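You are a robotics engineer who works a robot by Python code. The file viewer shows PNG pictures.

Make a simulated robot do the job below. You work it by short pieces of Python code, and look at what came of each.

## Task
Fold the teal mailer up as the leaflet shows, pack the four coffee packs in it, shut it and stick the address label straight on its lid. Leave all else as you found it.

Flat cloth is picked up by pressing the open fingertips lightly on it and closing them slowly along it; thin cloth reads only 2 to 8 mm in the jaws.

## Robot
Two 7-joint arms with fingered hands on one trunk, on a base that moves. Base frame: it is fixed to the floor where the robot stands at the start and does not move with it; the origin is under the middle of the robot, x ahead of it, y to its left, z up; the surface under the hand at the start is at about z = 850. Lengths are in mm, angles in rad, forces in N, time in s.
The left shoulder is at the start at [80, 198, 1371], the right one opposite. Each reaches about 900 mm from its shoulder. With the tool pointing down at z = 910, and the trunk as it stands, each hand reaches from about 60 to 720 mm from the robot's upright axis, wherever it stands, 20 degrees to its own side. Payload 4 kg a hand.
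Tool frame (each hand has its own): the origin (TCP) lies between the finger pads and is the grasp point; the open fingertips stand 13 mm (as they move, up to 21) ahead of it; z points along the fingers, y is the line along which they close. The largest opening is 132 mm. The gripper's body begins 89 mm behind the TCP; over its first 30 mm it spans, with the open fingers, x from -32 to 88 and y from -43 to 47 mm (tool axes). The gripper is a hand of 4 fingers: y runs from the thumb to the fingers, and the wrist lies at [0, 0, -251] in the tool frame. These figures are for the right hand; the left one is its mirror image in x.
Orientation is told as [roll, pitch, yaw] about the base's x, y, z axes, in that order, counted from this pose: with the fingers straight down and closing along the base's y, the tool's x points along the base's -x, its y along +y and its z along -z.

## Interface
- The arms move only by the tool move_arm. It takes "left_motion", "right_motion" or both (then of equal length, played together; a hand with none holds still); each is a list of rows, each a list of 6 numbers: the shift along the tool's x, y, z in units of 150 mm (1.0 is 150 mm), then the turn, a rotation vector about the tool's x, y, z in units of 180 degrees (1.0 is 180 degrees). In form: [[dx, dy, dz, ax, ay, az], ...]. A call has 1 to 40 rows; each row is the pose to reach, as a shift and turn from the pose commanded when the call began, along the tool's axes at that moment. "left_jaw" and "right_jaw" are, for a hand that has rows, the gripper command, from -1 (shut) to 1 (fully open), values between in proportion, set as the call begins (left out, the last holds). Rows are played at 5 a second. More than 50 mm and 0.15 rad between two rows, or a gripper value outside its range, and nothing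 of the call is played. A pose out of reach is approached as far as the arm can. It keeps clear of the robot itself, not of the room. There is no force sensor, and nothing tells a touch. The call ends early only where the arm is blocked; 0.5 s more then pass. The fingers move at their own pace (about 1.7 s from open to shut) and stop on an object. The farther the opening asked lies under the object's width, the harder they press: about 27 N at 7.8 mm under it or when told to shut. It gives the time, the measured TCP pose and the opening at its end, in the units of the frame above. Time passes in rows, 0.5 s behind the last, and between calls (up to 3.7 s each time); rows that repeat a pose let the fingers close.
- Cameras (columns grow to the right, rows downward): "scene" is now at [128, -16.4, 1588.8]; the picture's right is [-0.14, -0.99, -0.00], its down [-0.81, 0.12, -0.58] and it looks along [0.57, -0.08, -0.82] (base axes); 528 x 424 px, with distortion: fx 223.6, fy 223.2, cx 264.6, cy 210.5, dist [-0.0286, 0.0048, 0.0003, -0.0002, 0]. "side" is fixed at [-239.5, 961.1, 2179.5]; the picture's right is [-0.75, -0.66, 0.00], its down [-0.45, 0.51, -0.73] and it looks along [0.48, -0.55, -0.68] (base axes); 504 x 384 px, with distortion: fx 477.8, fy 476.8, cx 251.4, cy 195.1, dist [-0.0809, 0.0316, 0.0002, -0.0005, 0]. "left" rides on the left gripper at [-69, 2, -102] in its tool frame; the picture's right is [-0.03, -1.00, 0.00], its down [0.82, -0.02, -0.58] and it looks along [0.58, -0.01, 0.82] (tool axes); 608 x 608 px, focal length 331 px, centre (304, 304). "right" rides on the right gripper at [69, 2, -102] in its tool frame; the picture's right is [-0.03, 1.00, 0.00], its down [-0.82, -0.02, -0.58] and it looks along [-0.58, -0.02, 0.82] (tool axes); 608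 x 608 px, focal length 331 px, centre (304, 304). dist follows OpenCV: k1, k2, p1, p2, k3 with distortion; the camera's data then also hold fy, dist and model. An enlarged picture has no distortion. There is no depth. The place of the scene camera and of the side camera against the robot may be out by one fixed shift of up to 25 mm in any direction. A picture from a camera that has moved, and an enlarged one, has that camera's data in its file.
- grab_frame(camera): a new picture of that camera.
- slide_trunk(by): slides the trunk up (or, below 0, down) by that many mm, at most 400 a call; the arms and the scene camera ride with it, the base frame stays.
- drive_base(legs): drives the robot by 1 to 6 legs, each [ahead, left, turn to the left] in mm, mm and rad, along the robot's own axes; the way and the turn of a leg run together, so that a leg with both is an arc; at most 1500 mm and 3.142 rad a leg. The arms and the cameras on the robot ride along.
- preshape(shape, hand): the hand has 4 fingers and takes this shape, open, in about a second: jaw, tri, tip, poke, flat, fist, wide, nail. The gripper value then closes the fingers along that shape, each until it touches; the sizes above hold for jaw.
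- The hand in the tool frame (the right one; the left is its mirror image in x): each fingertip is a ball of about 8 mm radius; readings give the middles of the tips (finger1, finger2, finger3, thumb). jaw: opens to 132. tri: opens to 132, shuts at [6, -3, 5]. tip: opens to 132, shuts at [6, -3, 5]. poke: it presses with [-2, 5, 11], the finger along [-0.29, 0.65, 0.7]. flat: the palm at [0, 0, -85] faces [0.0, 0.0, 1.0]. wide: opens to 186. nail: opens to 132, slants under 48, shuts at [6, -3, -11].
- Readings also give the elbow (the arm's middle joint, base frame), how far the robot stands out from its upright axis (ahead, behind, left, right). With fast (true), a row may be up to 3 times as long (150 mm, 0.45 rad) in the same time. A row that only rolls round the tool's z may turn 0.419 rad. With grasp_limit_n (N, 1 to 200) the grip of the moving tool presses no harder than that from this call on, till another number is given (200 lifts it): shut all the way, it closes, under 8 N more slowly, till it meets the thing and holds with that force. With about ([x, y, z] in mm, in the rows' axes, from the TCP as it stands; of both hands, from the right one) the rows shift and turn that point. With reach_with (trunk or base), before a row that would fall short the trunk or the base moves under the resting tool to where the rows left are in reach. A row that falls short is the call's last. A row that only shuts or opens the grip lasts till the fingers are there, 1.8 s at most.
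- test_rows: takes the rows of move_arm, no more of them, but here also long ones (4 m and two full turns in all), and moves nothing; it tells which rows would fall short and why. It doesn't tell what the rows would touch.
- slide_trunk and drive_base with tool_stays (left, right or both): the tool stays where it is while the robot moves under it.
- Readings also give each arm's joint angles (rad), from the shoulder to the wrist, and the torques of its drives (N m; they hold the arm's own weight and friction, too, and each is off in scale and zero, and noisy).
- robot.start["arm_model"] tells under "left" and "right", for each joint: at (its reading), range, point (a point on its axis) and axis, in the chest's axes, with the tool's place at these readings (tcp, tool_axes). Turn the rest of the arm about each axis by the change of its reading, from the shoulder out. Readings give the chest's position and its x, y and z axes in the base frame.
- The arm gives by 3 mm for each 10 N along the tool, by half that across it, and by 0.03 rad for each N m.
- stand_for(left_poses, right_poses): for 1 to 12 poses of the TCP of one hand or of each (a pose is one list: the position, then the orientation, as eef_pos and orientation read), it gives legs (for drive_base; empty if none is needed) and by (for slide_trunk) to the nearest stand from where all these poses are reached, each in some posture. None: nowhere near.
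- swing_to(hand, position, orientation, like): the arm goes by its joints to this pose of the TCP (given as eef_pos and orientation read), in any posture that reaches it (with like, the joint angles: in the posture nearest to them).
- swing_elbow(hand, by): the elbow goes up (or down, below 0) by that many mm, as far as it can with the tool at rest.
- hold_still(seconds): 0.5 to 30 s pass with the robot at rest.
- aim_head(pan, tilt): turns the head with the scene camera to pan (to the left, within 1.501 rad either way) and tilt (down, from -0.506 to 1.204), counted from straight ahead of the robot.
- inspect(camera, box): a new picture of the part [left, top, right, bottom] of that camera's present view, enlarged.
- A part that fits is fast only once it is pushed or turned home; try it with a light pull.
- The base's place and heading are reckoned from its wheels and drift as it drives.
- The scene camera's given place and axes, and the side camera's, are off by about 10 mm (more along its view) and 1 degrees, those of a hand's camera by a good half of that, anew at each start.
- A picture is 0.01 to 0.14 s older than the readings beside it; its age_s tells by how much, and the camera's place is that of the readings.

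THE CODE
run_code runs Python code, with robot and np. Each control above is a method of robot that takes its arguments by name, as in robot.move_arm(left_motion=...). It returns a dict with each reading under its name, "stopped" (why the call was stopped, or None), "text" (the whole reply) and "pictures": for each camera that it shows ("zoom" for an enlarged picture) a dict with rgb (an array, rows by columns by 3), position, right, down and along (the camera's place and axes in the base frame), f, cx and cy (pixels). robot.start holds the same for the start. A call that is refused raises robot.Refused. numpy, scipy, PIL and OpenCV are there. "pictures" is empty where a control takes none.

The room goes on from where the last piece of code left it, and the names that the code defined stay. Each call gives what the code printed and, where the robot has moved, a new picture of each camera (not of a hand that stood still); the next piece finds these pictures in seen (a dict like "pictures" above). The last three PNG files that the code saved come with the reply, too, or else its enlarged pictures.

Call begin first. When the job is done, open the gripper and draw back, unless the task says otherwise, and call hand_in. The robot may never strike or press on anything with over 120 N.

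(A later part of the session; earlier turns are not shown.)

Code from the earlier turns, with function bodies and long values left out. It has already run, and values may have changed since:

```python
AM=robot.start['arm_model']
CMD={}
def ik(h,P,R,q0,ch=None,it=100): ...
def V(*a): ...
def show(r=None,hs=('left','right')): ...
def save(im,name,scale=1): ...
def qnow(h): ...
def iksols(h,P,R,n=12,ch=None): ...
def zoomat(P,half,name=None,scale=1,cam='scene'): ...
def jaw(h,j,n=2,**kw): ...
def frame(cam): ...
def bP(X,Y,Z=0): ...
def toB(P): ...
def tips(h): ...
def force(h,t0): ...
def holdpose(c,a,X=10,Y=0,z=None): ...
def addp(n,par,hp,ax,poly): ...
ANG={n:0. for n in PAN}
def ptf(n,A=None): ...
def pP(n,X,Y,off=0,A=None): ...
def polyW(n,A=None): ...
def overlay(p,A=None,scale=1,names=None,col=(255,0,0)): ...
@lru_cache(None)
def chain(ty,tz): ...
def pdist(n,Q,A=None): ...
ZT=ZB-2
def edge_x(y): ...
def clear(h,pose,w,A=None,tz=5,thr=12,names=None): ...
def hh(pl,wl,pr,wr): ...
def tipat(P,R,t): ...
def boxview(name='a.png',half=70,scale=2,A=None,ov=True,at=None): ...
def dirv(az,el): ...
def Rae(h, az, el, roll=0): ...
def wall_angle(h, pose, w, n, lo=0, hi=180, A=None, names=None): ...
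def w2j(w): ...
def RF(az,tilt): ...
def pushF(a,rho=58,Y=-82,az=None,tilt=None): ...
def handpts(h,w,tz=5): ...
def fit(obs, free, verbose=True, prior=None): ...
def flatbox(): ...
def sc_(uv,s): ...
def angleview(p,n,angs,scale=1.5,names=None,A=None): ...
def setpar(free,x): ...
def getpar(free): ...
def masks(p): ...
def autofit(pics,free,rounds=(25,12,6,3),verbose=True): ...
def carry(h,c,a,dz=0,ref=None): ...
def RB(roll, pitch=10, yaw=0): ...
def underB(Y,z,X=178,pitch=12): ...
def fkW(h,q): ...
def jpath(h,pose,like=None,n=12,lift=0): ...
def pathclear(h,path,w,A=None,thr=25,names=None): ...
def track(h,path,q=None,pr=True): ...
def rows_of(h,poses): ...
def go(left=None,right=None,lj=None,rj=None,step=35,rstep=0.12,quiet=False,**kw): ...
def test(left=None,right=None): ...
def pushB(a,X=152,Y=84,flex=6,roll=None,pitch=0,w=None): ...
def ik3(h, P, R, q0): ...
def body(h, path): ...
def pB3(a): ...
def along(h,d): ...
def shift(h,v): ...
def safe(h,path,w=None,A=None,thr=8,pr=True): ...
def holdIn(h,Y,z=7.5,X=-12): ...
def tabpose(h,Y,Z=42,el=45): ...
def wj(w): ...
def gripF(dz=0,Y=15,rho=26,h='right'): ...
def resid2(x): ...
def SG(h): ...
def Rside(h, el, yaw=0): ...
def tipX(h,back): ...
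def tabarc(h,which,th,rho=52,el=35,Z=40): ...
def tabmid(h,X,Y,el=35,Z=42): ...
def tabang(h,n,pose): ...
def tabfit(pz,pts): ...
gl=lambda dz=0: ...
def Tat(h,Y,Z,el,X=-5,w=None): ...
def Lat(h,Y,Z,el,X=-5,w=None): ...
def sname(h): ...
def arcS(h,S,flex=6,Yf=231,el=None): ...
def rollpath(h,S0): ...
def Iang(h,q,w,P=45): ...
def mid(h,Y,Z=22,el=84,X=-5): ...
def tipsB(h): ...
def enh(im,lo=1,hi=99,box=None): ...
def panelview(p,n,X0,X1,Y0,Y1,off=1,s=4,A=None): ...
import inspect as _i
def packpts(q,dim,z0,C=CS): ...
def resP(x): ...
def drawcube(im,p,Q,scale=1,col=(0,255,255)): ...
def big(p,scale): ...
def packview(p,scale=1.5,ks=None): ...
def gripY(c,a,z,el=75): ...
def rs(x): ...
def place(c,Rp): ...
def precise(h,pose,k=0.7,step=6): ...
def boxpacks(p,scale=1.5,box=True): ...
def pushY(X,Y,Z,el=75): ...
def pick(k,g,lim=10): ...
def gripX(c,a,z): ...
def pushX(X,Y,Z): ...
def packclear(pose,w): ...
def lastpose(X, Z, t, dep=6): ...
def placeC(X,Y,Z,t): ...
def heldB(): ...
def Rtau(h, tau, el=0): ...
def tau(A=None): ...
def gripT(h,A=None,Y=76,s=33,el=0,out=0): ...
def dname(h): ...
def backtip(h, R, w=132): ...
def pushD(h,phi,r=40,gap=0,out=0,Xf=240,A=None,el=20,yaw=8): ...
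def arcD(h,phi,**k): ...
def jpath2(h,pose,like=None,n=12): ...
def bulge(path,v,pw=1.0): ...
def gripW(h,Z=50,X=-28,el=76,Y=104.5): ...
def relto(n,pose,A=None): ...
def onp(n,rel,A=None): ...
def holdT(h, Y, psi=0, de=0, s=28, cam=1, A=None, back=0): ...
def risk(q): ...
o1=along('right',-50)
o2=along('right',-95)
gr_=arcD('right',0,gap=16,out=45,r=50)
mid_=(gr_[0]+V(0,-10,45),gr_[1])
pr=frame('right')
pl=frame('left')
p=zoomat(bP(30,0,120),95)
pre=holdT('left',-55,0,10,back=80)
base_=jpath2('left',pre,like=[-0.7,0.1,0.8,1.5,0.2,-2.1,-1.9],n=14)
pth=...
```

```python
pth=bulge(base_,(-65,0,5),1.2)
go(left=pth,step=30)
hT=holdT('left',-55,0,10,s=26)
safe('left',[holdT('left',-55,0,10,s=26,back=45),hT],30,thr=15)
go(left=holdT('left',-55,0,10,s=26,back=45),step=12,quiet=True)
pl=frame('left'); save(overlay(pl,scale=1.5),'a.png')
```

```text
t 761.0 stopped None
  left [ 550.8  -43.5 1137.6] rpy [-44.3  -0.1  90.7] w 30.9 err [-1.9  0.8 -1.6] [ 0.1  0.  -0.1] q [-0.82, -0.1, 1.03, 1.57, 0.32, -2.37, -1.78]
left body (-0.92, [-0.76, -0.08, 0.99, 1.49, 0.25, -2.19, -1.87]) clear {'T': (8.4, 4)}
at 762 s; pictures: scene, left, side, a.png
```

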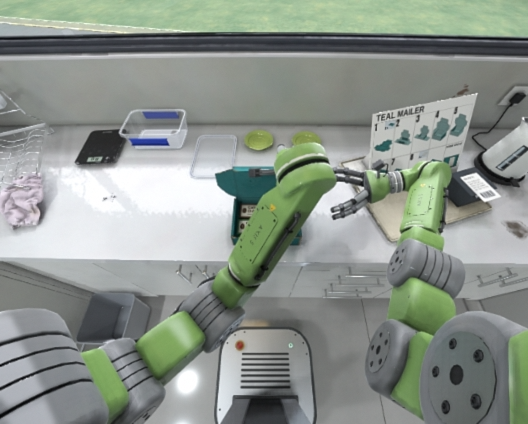

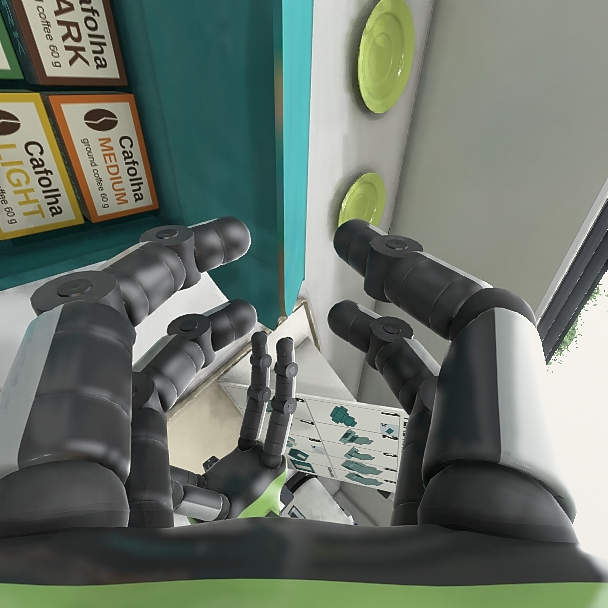

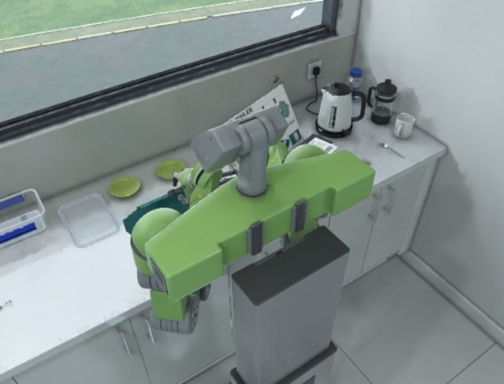

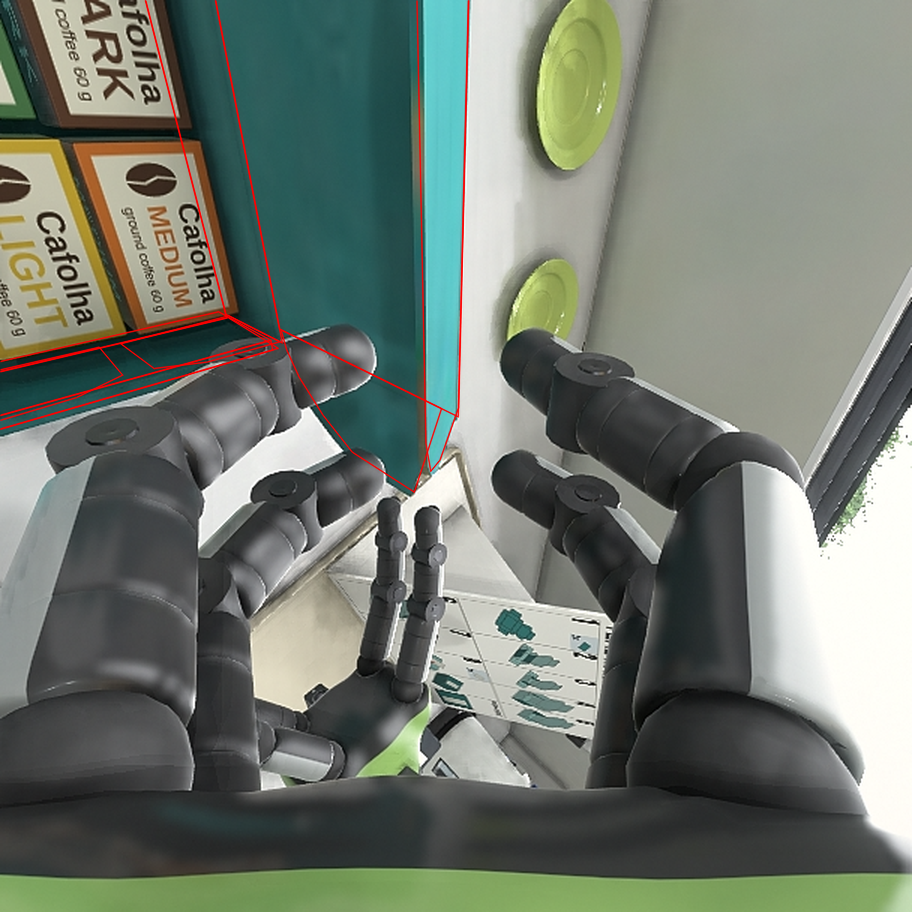

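```python
go(left=holdT('left',-55,0,10,s=26,back=15),step=10,quiet=True); precise('left',hT,0.7,6)
r=jaw('left',-1,n=5,grasp_limit_n=200); show(r,['left'])
pth=[arcD('right',0,gap=16,r=48),arcD('right',0,gap=4,r=48)]
safe('right',pth+[arcD('right',ph,r=48) for ph in (15,30,45,60,75,90,105,122)])
go(right=pth,step=10,quiet=True)
go(right=[arcD('right',ph,r=48) for ph in (10,20,35)],step=3)
pr=frame('right'); pl=frame('left'); A={'DR':35}
save(overlay(pr,A,scale=1.5),'a.png'); save(overlay(pl,A,scale=1.5),'b.png')
```

```text
t 767.6 stopped None
  left [ 608.   -43.8 1080.3] rpy [-44.6   0.1  90.6] w 0.3 err [-2.3 -0.7 -1.2] [-0.1 -0.2 -0.1] q [-0.71, -0.02, 0.85, 1.49, 0.21, -2.06, -1.94]
right body (-0.32, [0.34, -0.22, 1.15, 0.66, 2.41, -2.62, 1.05]) clear 
t 772.6 stopped None
  right [ 538.3 -138.5 1010.5] rpy [ -10.9   73.8 -100.1] w 132.1 err [-0.8  1.5  0.1] [-0.  -0.1 -0.2] q [0.45, -0.11, 1.24, 0.4, 2.38, -2.68, 1.01]
at 773 s; pictures: scene, right, left, side, a.png, b.png
```

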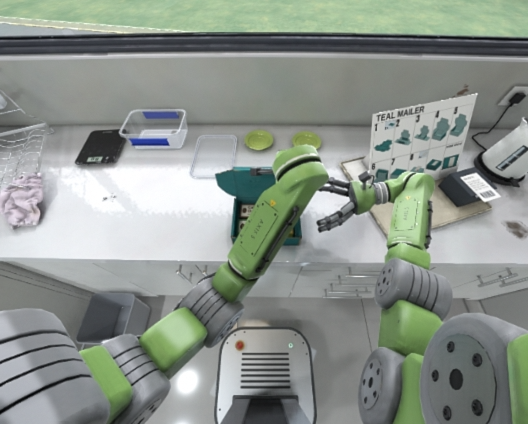

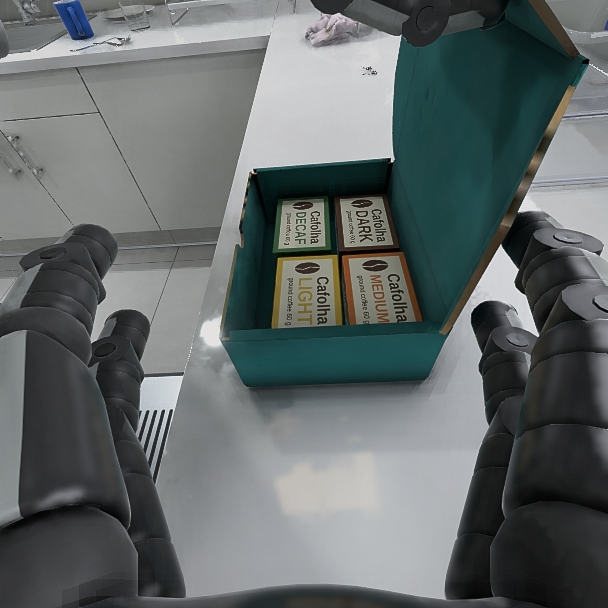

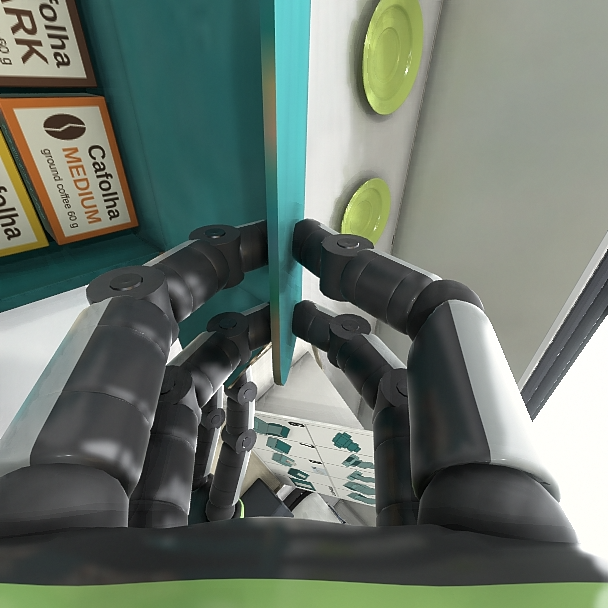

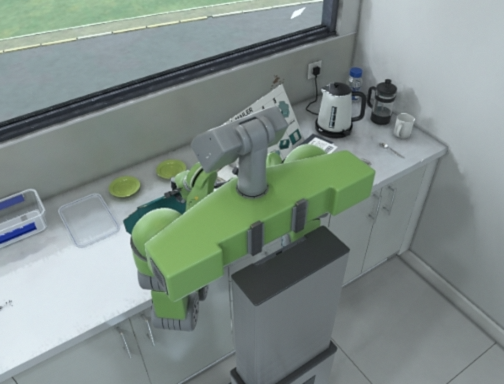

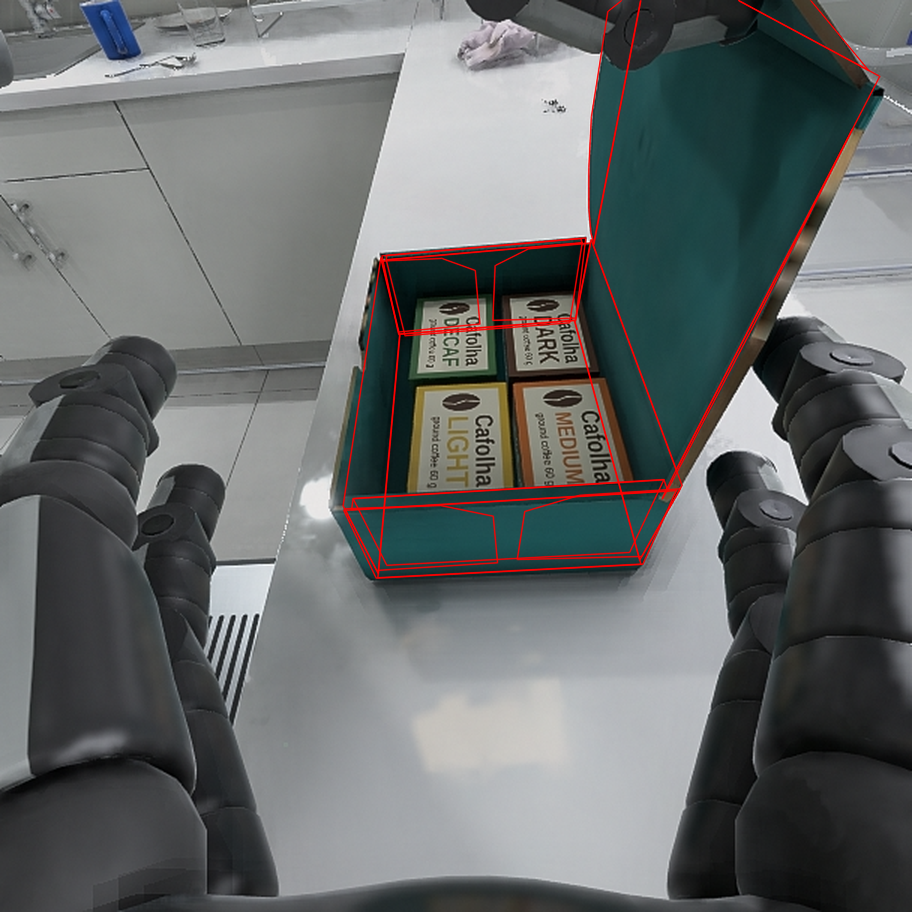

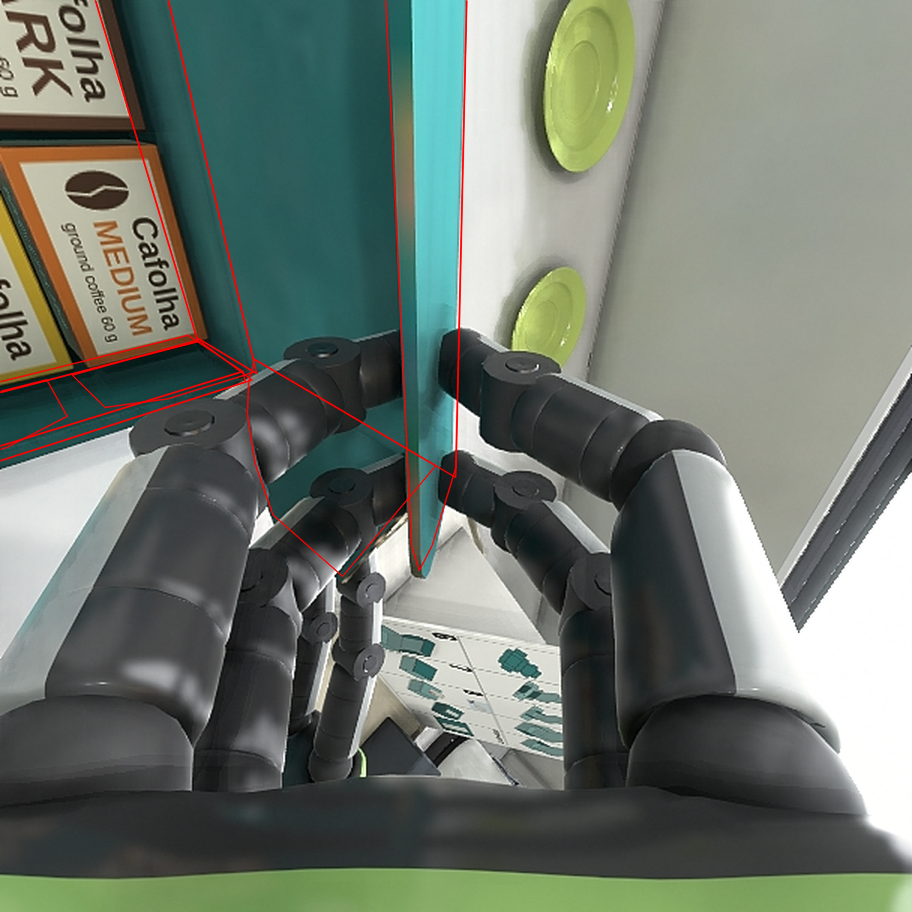

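```python
go(right=[arcD('right',ph,r=46) for ph in (45,60,75,90,100,110,118)],step=4)
pr=frame('right'); save(overlay(pr,{'DR':118},scale=1.5),'a.png')
go(right=[arcD('right',ph,r=46) for ph in (105,90,75)]+[arcD('right',75,r=46,out=25)],step=6)
pr=frame('right'); pl=frame('left')
save(angleview(pr,'DR',[70,80,90],names=['base','lid','IR']),'b.png'); save(angleview(pl,'DR',[70,80,90],names=['base','lid','IR']),'c.png')
```

```text
t 776.8 stopped None
  right [ 512.9  -85.  1011.9] rpy [ -14.2   76.9 -100.3] w 132.0 err [-1.4  0.5  0.7] [ 0.3  0.1 -0.3] q [0.35, -0.27, 1.33, 0.46, 2.36, -2.58, 0.95]
t 779.9 stopped None
  right [ 517.3 -142.3 1011. ] rpy [-13.9  77.  -99.8] w 131.8 err [-0.5  2.4 -0.1] [ 0.4  0.  -0. ] q [0.47, -0.11, 1.34, 0.2, 2.53, -2.85, 1.06]
at 780 s; pictures: scene, right, side, a.png, b.png, c.png
```

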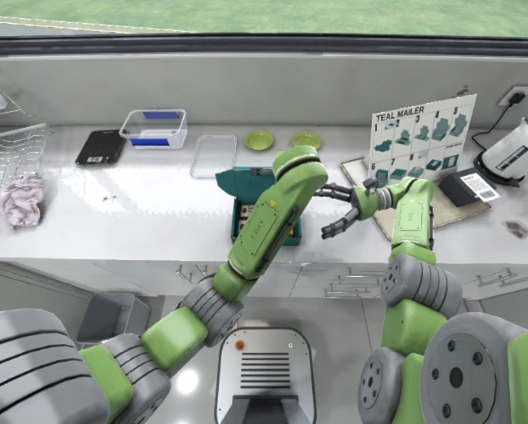

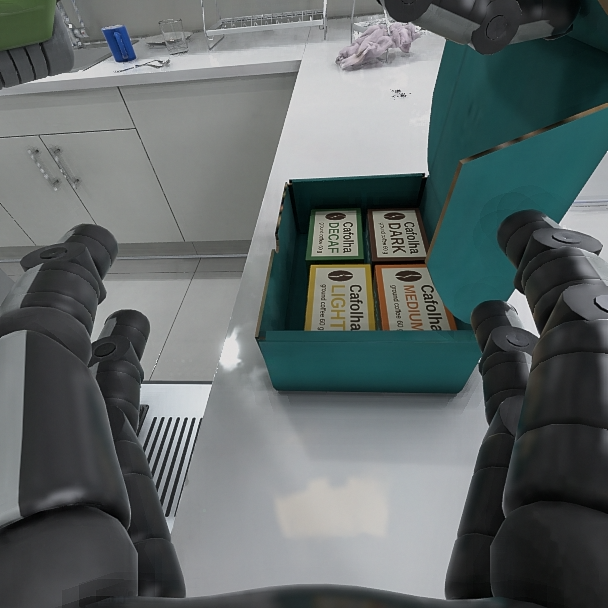

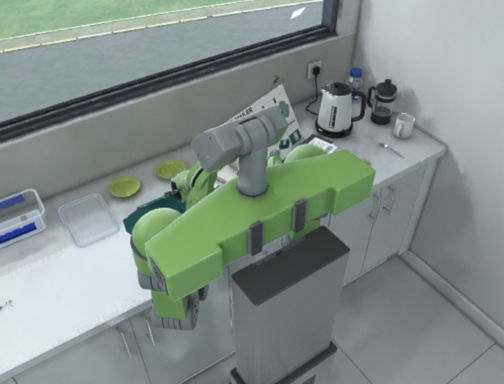

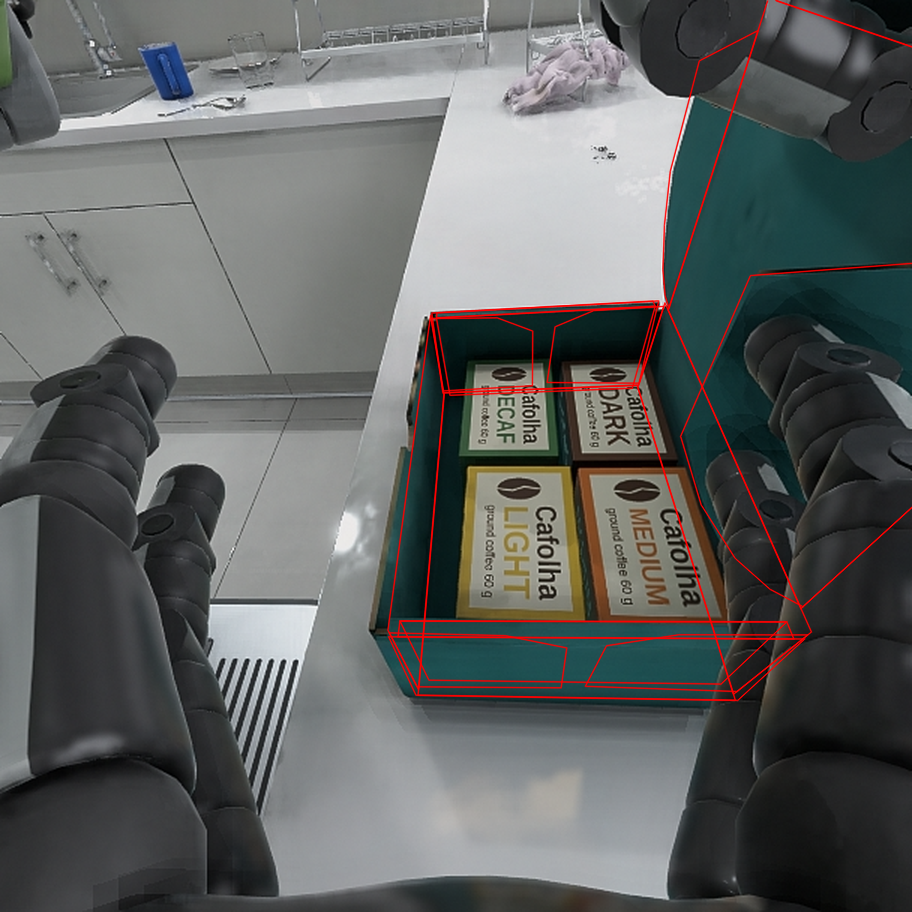

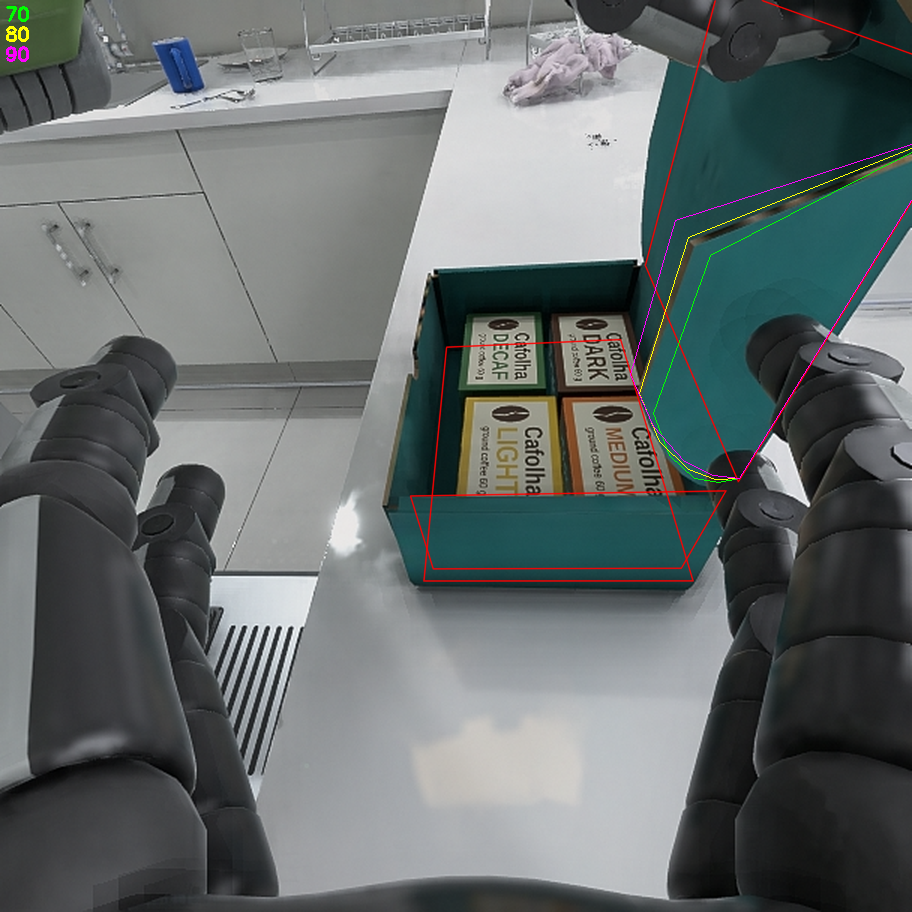

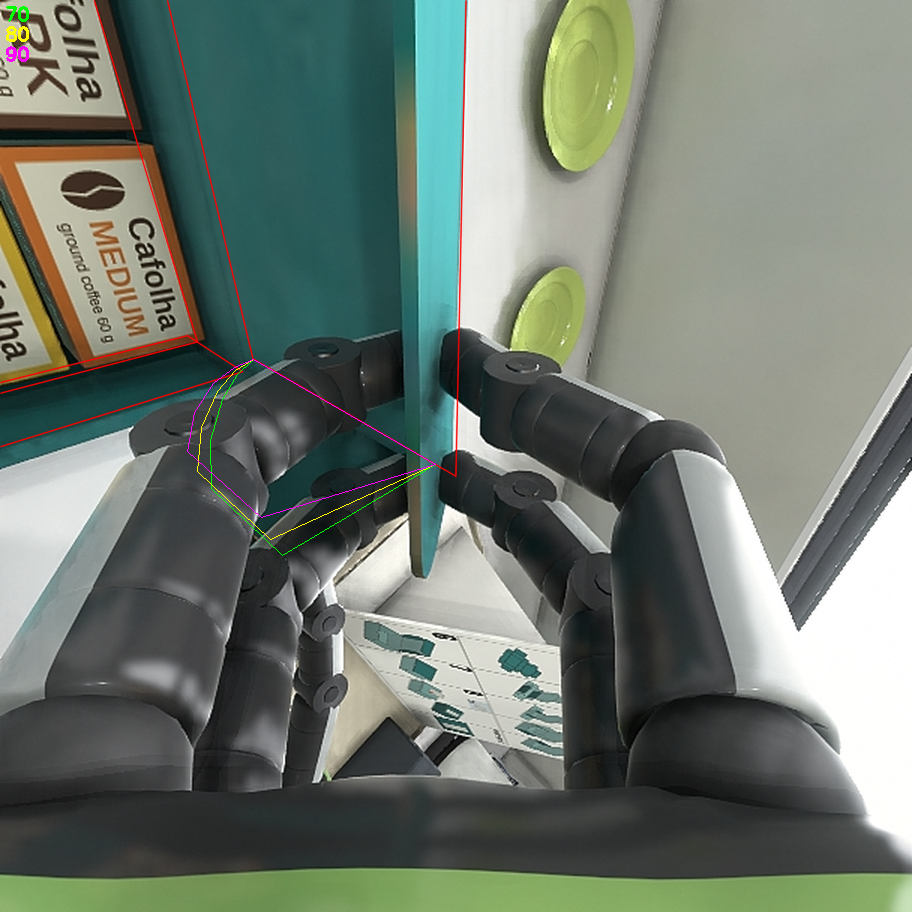

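```python
go(right=[arcD('right',ph,r=46) for ph in (80,95,110,118,124)],step=5)
go(right=[arcD('right',ph,r=46) for ph in (110,95,80)]+[arcD('right',80,r=46,out=22)],step=7)
pr=frame('right')
save(angleview(pr,'DR',[80,85,90],names=['base','lid','IR']),'b.png')
```

```text
t 783.4 stopped None
  right [ 516.1  -80.6 1011. ] rpy [ -13.9   77.1 -100.2] w 131.6 err [ 0.2  0.3 -0.1] [ 0.4  0.  -0.4] q [0.34, -0.27, 1.34, 0.44, 2.33, -2.55, 0.92]
t 785.9 stopped None
  right [ 515.7 -136.4 1011.5] rpy [-13.9  77.  -99.9] w 131.8 err [-0.4  1.7  0.3] [ 0.4  0.  -0.1] q [0.46, -0.13, 1.36, 0.21, 2.5, -2.82, 1.03]
at 786 s; pictures: scene, right, side, b.png
```

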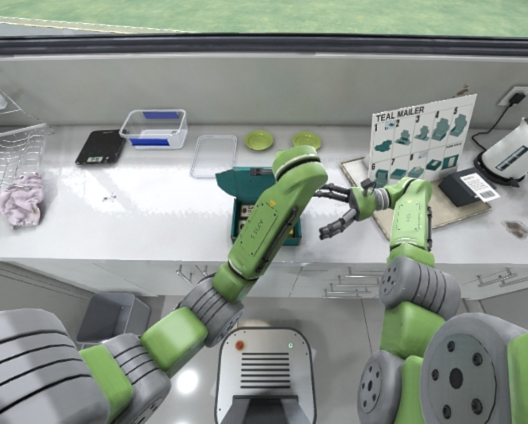

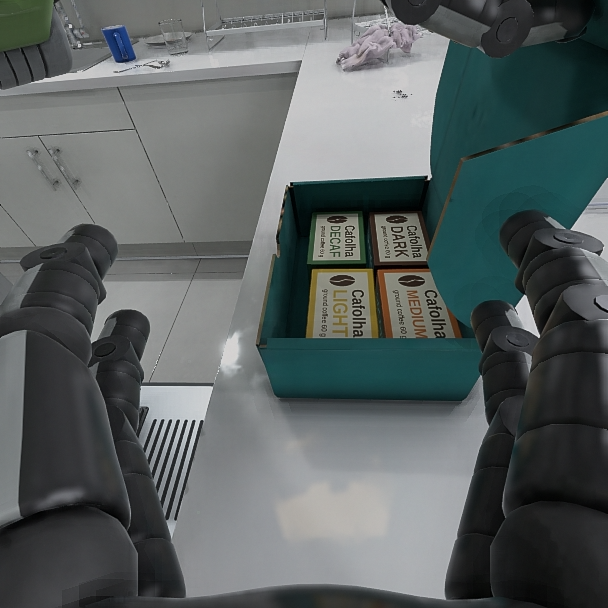

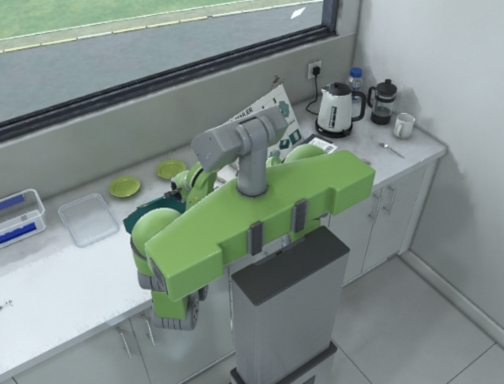

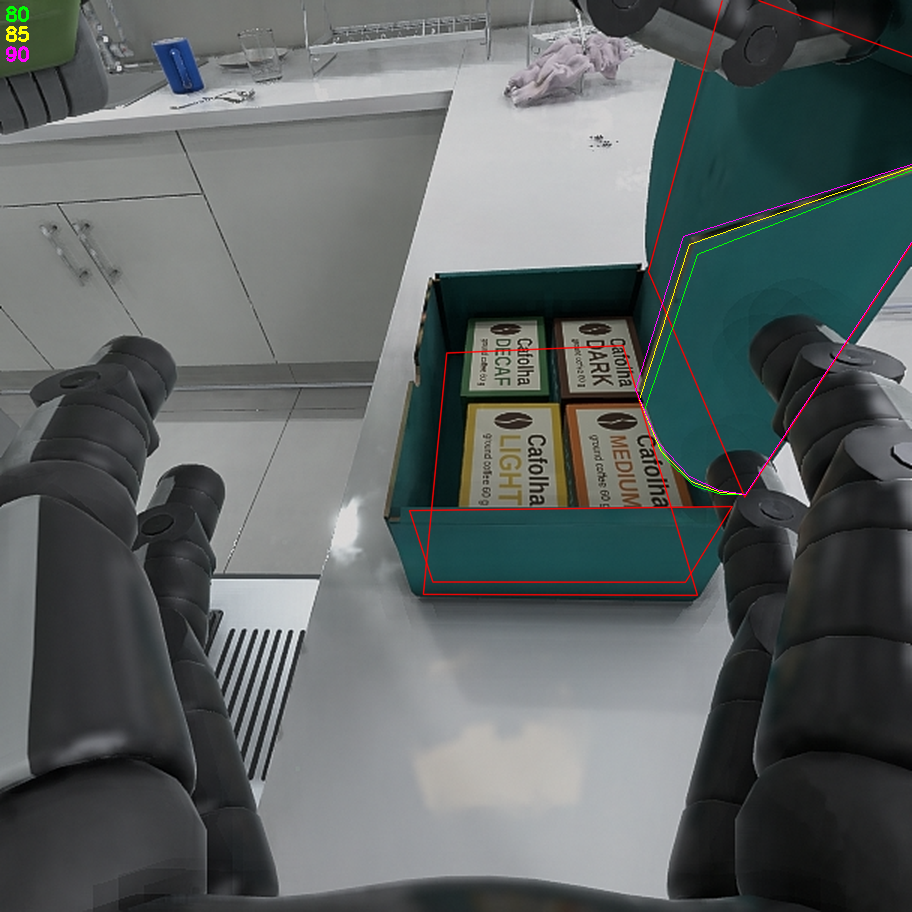

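```python
ANG['DR']=86.5
jaw('left',w2j(30),n=4); go(left=along('left',-80),step=12,quiet=True)
gl_=arcD('left',0,gap=16,out=45,r=50)
base_=jpath2('left',gl_,like=[0.5,0.01,1.3,0.15,2.2,-2.55,0.85],n=16)
print([np.round(toB(q[0])) for q in base_[::2]])
for v in ((0,0,0),(-40,20,0),(-60,40,0),(-80,40,5),(-60,60,10)):
    pth=bulge(base_,v,1.0); print(v,body('left',pth),pathclear('left',pth,30,thr=40),min(hh(q,30,CMD['right'],132) for q in pth))
```

```text
[array([ 17., -47., 258.]), array([ 39., -23., 207.]), array([ 49.,   7., 164.]), array([ 49.,  39., 132.]), array([ 44.,  71., 114.]), array([ 37., 102., 110.]), array([ 33., 135., 120.]), array([ 31., 175., 141.])]
(0, 0, 0) (-0.66, [0.16, 0.09, 1.16, 0.46, 1.68, -2.47, 0.13]) {'T': (-18.3, -140), 'lid': (-12.4, -49), 'DR': (39.5, -8), 'DL': (-12.8, -84), 'B': (25.6, 4), 'PL': (15.3, 4), 'IL': (16.5, 4), 'BL': (18.5, 4), 'SL': (15.3, 4)} 71.9
(-40, 20, 0) (-0.49, [0.12, -0.09, 1.23, 0.68, 1.67, -2.59, 0.06]) {'T': (-12.4, -56), 'lid': (19.1, -8), 'DL': (0.9, -42), 'SL': (21.5, 4), 'PL': (21.5, 4), 'IL': (24.1, 4), 'BL': (27.9, 4), 'FL': (31.6, 4)} 86.4
(-60, 40, 0) (-0.38, [0.09, -0.21, 1.27, 0.84, 1.63, -2.67, -0.06]) {'T': (-11.4, -42), 'lid': (33.3, -8), 'SL': (30.8, 4), 'PL': (30.8, 4), 'IL': (34.1, 4), 'FL': (36.9, 4), 'DL': (16.2, -42)} 95.3
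(-80, 40, 5) (-0.29, [0.09, -0.3, 1.33, 0.89, 1.68, -2.72, -0.01]) {'T': (-5.2, -8), 'SL': (35.0, 4), 'PL': (35.0, 4), 'IL': (38.4, 4), 'DL': (25.5, -8)} 99.2
(-60, 60, 10) (-0.37, [0.13, -0.21, 1.32, 0.79, 1.68, -2.72, -0.05]) {'T': (-11.8, -42), 'lid': (33.6, -8), 'DL': (22.0, -42)} 100.8
at 790 s; pictures: scene, left, side
```

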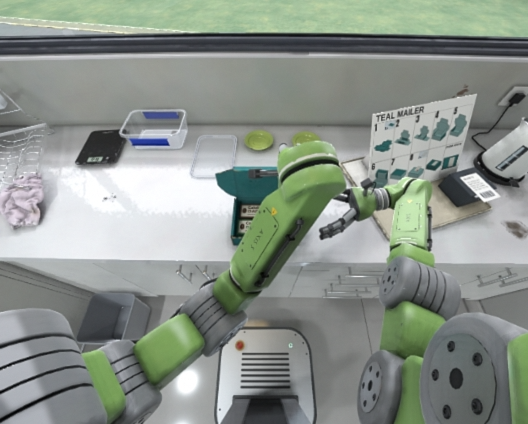

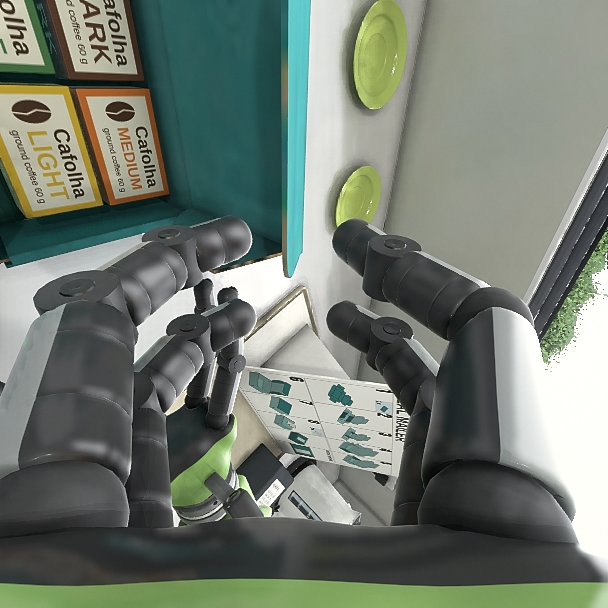

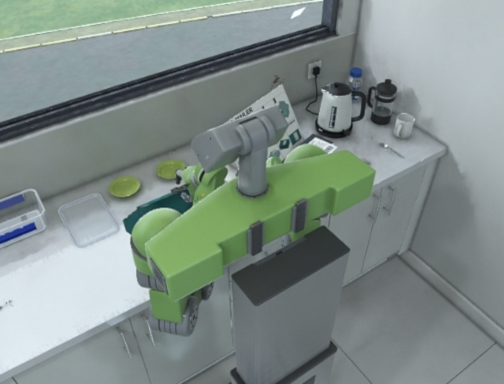

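```python
def boxclear(h,pose,H,T):
    Q=pose[0]+H[:,:3]@pose[1].T; m=1e9
    for n in T: m=min(m,(pdist(n,Q)-H[:,3]-1).min())
    m=min(m,(np.hypot(np.maximum(edge_x(Q[:,1])-Q[:,0],0),np.maximum(Q[:,2]-ZT,0))-H[:,3]).min())
    return m,Q
def planJ(h,pose,w,wo,like=None,n=16,want=30,tries=60,seed=0,extra=None):
    q0=qnow(h); q1,e=ik(h,*pose,q0 if like is None else like); assert e<3e-3,('no ik',e,q1)
    rg=np.array(AM[h]['range']); a0=fkW(h,q0); a1=fkW(h,q1); H=handpts(h,w)[::2]
    o='left' if h=='right' else 'right'; Ho=handpts(o,wo)[::3]; Qo=CMD[o][0]+Ho[:,:3]@CMD[o][1].T
    T=['F','B','lid','T','DL','DR','SL','SR']; ts=np.linspace(0,1,n+1)[1:]
    c0=boxclear(h,CMD[h],H,T)[0]; c1=boxclear(h,pose,H,T)[0]
    def ev(x):
        out=[]; cost=0.02*np.sum(x*x)*100; worst=1e9
        for t in ts:
            q=q0+(q1-q0)*t+x[:7]*np.sin(np.pi*t)+x[7:]*np.sin(2*np.pi*t)
            cost+=200*np.sum(np.maximum(0,np.maximum(rg[:,0]+0.06*np.sin(np.pi*t)-q,q-rg[:,1]+0.06*np.sin(np.pi*t))))+200*max(0,risk(q)+0.15)
            P,R=fkW(h,q); P=P+(CMD[h][0]-a0[0])*(1-t)+(pose[0]-a1[0])*t; out.append((P,R))
            m,Q=boxclear(h,(P,R),H,T); need=min(want,c0+150*t,c1+150*(1-t))
            mo=(np.linalg.norm(Q[:,None]-Qo[None],axis=2)-H[:,3,None]-Ho[None,:,3]).min()
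            cost+=max(0,need-m)+max(0,40-mo); worst=min(worst,m)
            if extra: cost+=extra(P,R,Q)
        return cost,out,worst
    rs=np.random.RandomState(seed); x=np.zeros(14); best=ev(x); sg=0.15
    for k in range(tries*5):
        if best[0]-2*np.sum(x*x)<1.0 and k>0: break
        y=x+rs.randn(14)*sg*(rs.rand(14)<0.4); c=ev(y)
        if c[0]<best[0]: x,best=y,c
    out=best[1]; out[-1]=pose; print('plan cost',round(best[0],1),'k',k,'worst',round(best[2],1))
    return out
pth=planJ('left',gl_,30,132,like=[0.5,0.01,1.3,0.15,2.2,-2.55,0.85])
print([np.round(toB(q[0])) for q in pth[::2]])
print(test(left=pth),body('left',pth),pathclear('left',pth,30,thr=40),min(hh(q,30,CMD['right'],132) for q in pth))
```

```text
plan cost 1.3 k 7 worst 33.1
[array([ 55., -32., 338.]), array([127.,  55., 439.]), array([147., 150., 464.]), array([129., 213., 393.]), array([ 78., 232., 277.]), array([ 17., 215., 181.]), array([-11., 192., 133.]), array([  9., 189., 137.])]
True (-0.28, [0.35, -0.26, 1.45, 0.71, 1.75, -2.63, 0.29]) {'T': (38.6, 4), 'DL': (32.6, 4)} 152.5
at 790 s; pictures: scene, side
```

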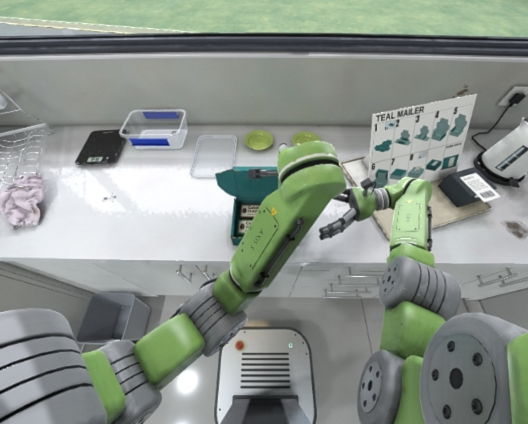

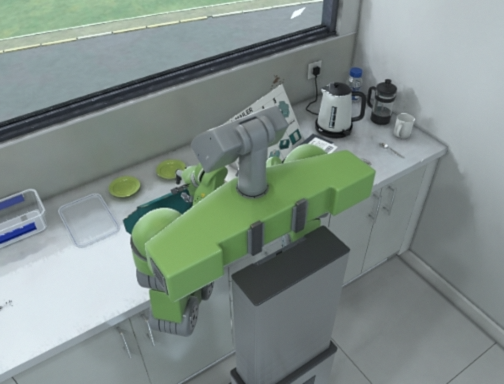

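```python
src=_i.getsource(planJ).replace("        return cost,out,worst","        cost+=0.03*np.linalg.norm(np.diff(np.array([CMD[h][0]]+[a[0] for a in out]),axis=0),axis=1).sum()\n        return cost,out,worst").replace("        if best[0]-2*np.sum(x*x)<1.0 and k>0: break\n","        sg=0.15*(1-0.8*k/(tries*5))\n")
exec(src,globals())
import time as _t; t0=_t.time()
pth=planJ('left',gl_,30,132,like=[0.5,0.01,1.3,0.15,2.2,-2.55,0.85],tries=50); print(_t.time()-t0)
print([np.round(toB(q[0])) for q in pth[::2]])
pc=pathclear('left',pth,30,thr=40); safe('left',pth); print(pc)
assert min([v[0] for v in pc.values()]+[99])>15
go(left=pth,step=30)
jaw('left',1,n=7)
```

```text
plan cost 14.8 k 249 worst 33.1
8.241621494293213
[array([ 34., -46., 300.]), array([ 86.,  -6., 332.]), array([116.,  50., 325.]), array([113.,  99., 285.]), array([ 80., 134., 255.]), array([ 52., 163., 244.]), array([ 44., 189., 218.]), array([ 41., 200., 174.])]
left body (-0.34, [0.46, -0.19, 1.39, 0.64, 2.05, -2.3, 0.52]) clear 
{'T': (31.2, 4), 'DL': (31.6, 4)}
t 799.7 stopped None
  left [ 577.9  209.9 1008.2] rpy [ -9.3 -70.  -77.5] w 30.1 err [-1.2  0.5 -0.5] [-0.2  0.1 -0. ] q [0.49, 0.14, 1.28, 0.02, 2.15, -2.54, 0.78]
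at 802 s; pictures: scene, left, side
```

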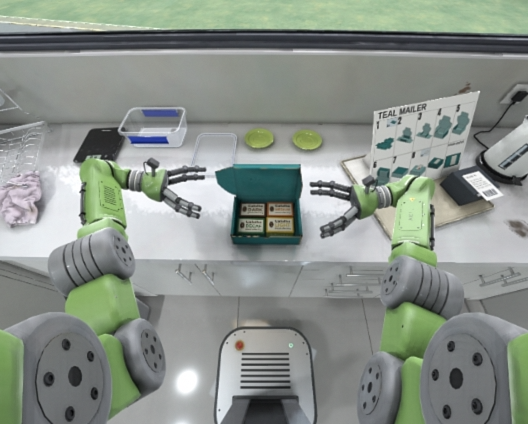

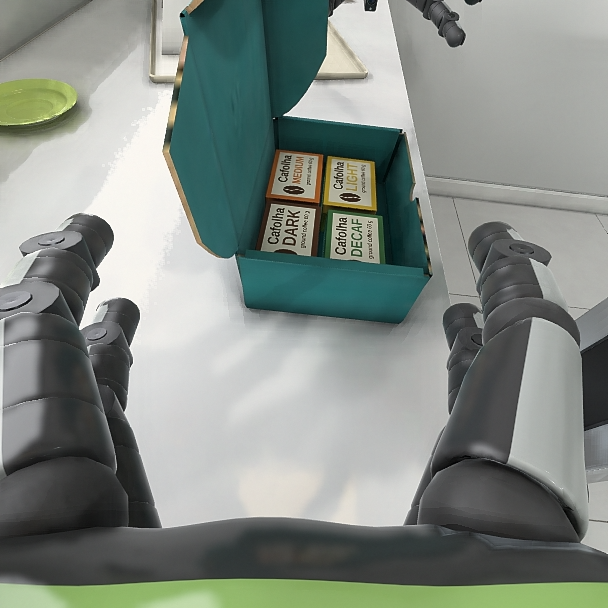

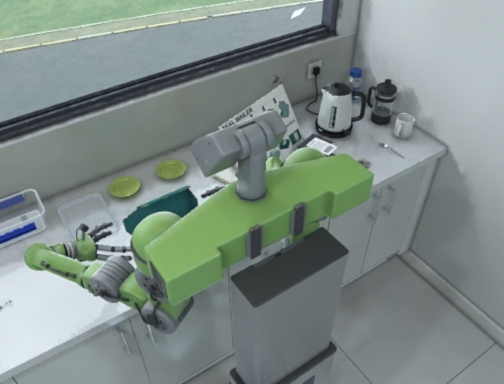

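```python
pr=frame('right'); pl=frame('left'); p=zoomat(bP(30,0,120),95)
autofit([p,pr,pl],['x','y','a','lid','F'],rounds=(6,4,3))
save(overlay(p,scale=1.6),'b.png'); save(overlay(pl,scale=1.5),'a.png')
jaw('right',w2j(30),n=7)
pre=holdT('right',55,0,10,back=80)
pth=planJ('right',pre,30,132,like=[-0.8,-0.1,1.03,1.55,0.3,-2.35,-1.8],tries=50)
print([np.round(toB(q[0])) for q in pth[::2]])
pc=pathclear('right',pth,30,thr=40); safe('right',pth); print(pc)
assert min([v[0] for v in pc.values()]+[99])>15
go(right=pth,step=30)
go(right=holdT('right',55,0,10,s=26,back=45),step=12,quiet=True)
pr=frame('right'); save(overlay(pr,scale=1.5),'c.png')
```

```text
{'x': 549.2, 'y': 11.4, 'a': -0.3, 'lid': -0.2, 'F': 88.1} n 622 med 0.99
plan cost 13.4 k 249 worst 30.0
[array([  -8., -160.,  169.]), array([  33., -173.,  187.]), array([  60., -176.,  188.]), array([  75., -177.,  191.]), array([  75., -175.,  223.]), array([  61., -151.,  270.]), array([ 42., -93., 296.]), array([ 21.,   1., 294.])]
right body (-0.48, [0.47, -0.05, 1.33, 0.23, 2.45, -2.77, 0.87]) clear 
{'DR': (39.7, -8), 'T': (26.7, 4)}
t 815.5 stopped None
  right [ 553.5   67.5 1139.5] rpy [-43.7  -0.1  89.4] w 30.9 err [ 0.7  1.1 -0.6] [ 0.1 -0.  -0.3] q [-0.8, 0.0, 0.87, 1.68, 0.4, -2.48, -1.74]
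at 817 s; pictures: scene, right, side, b.png, a.png, c.png
```

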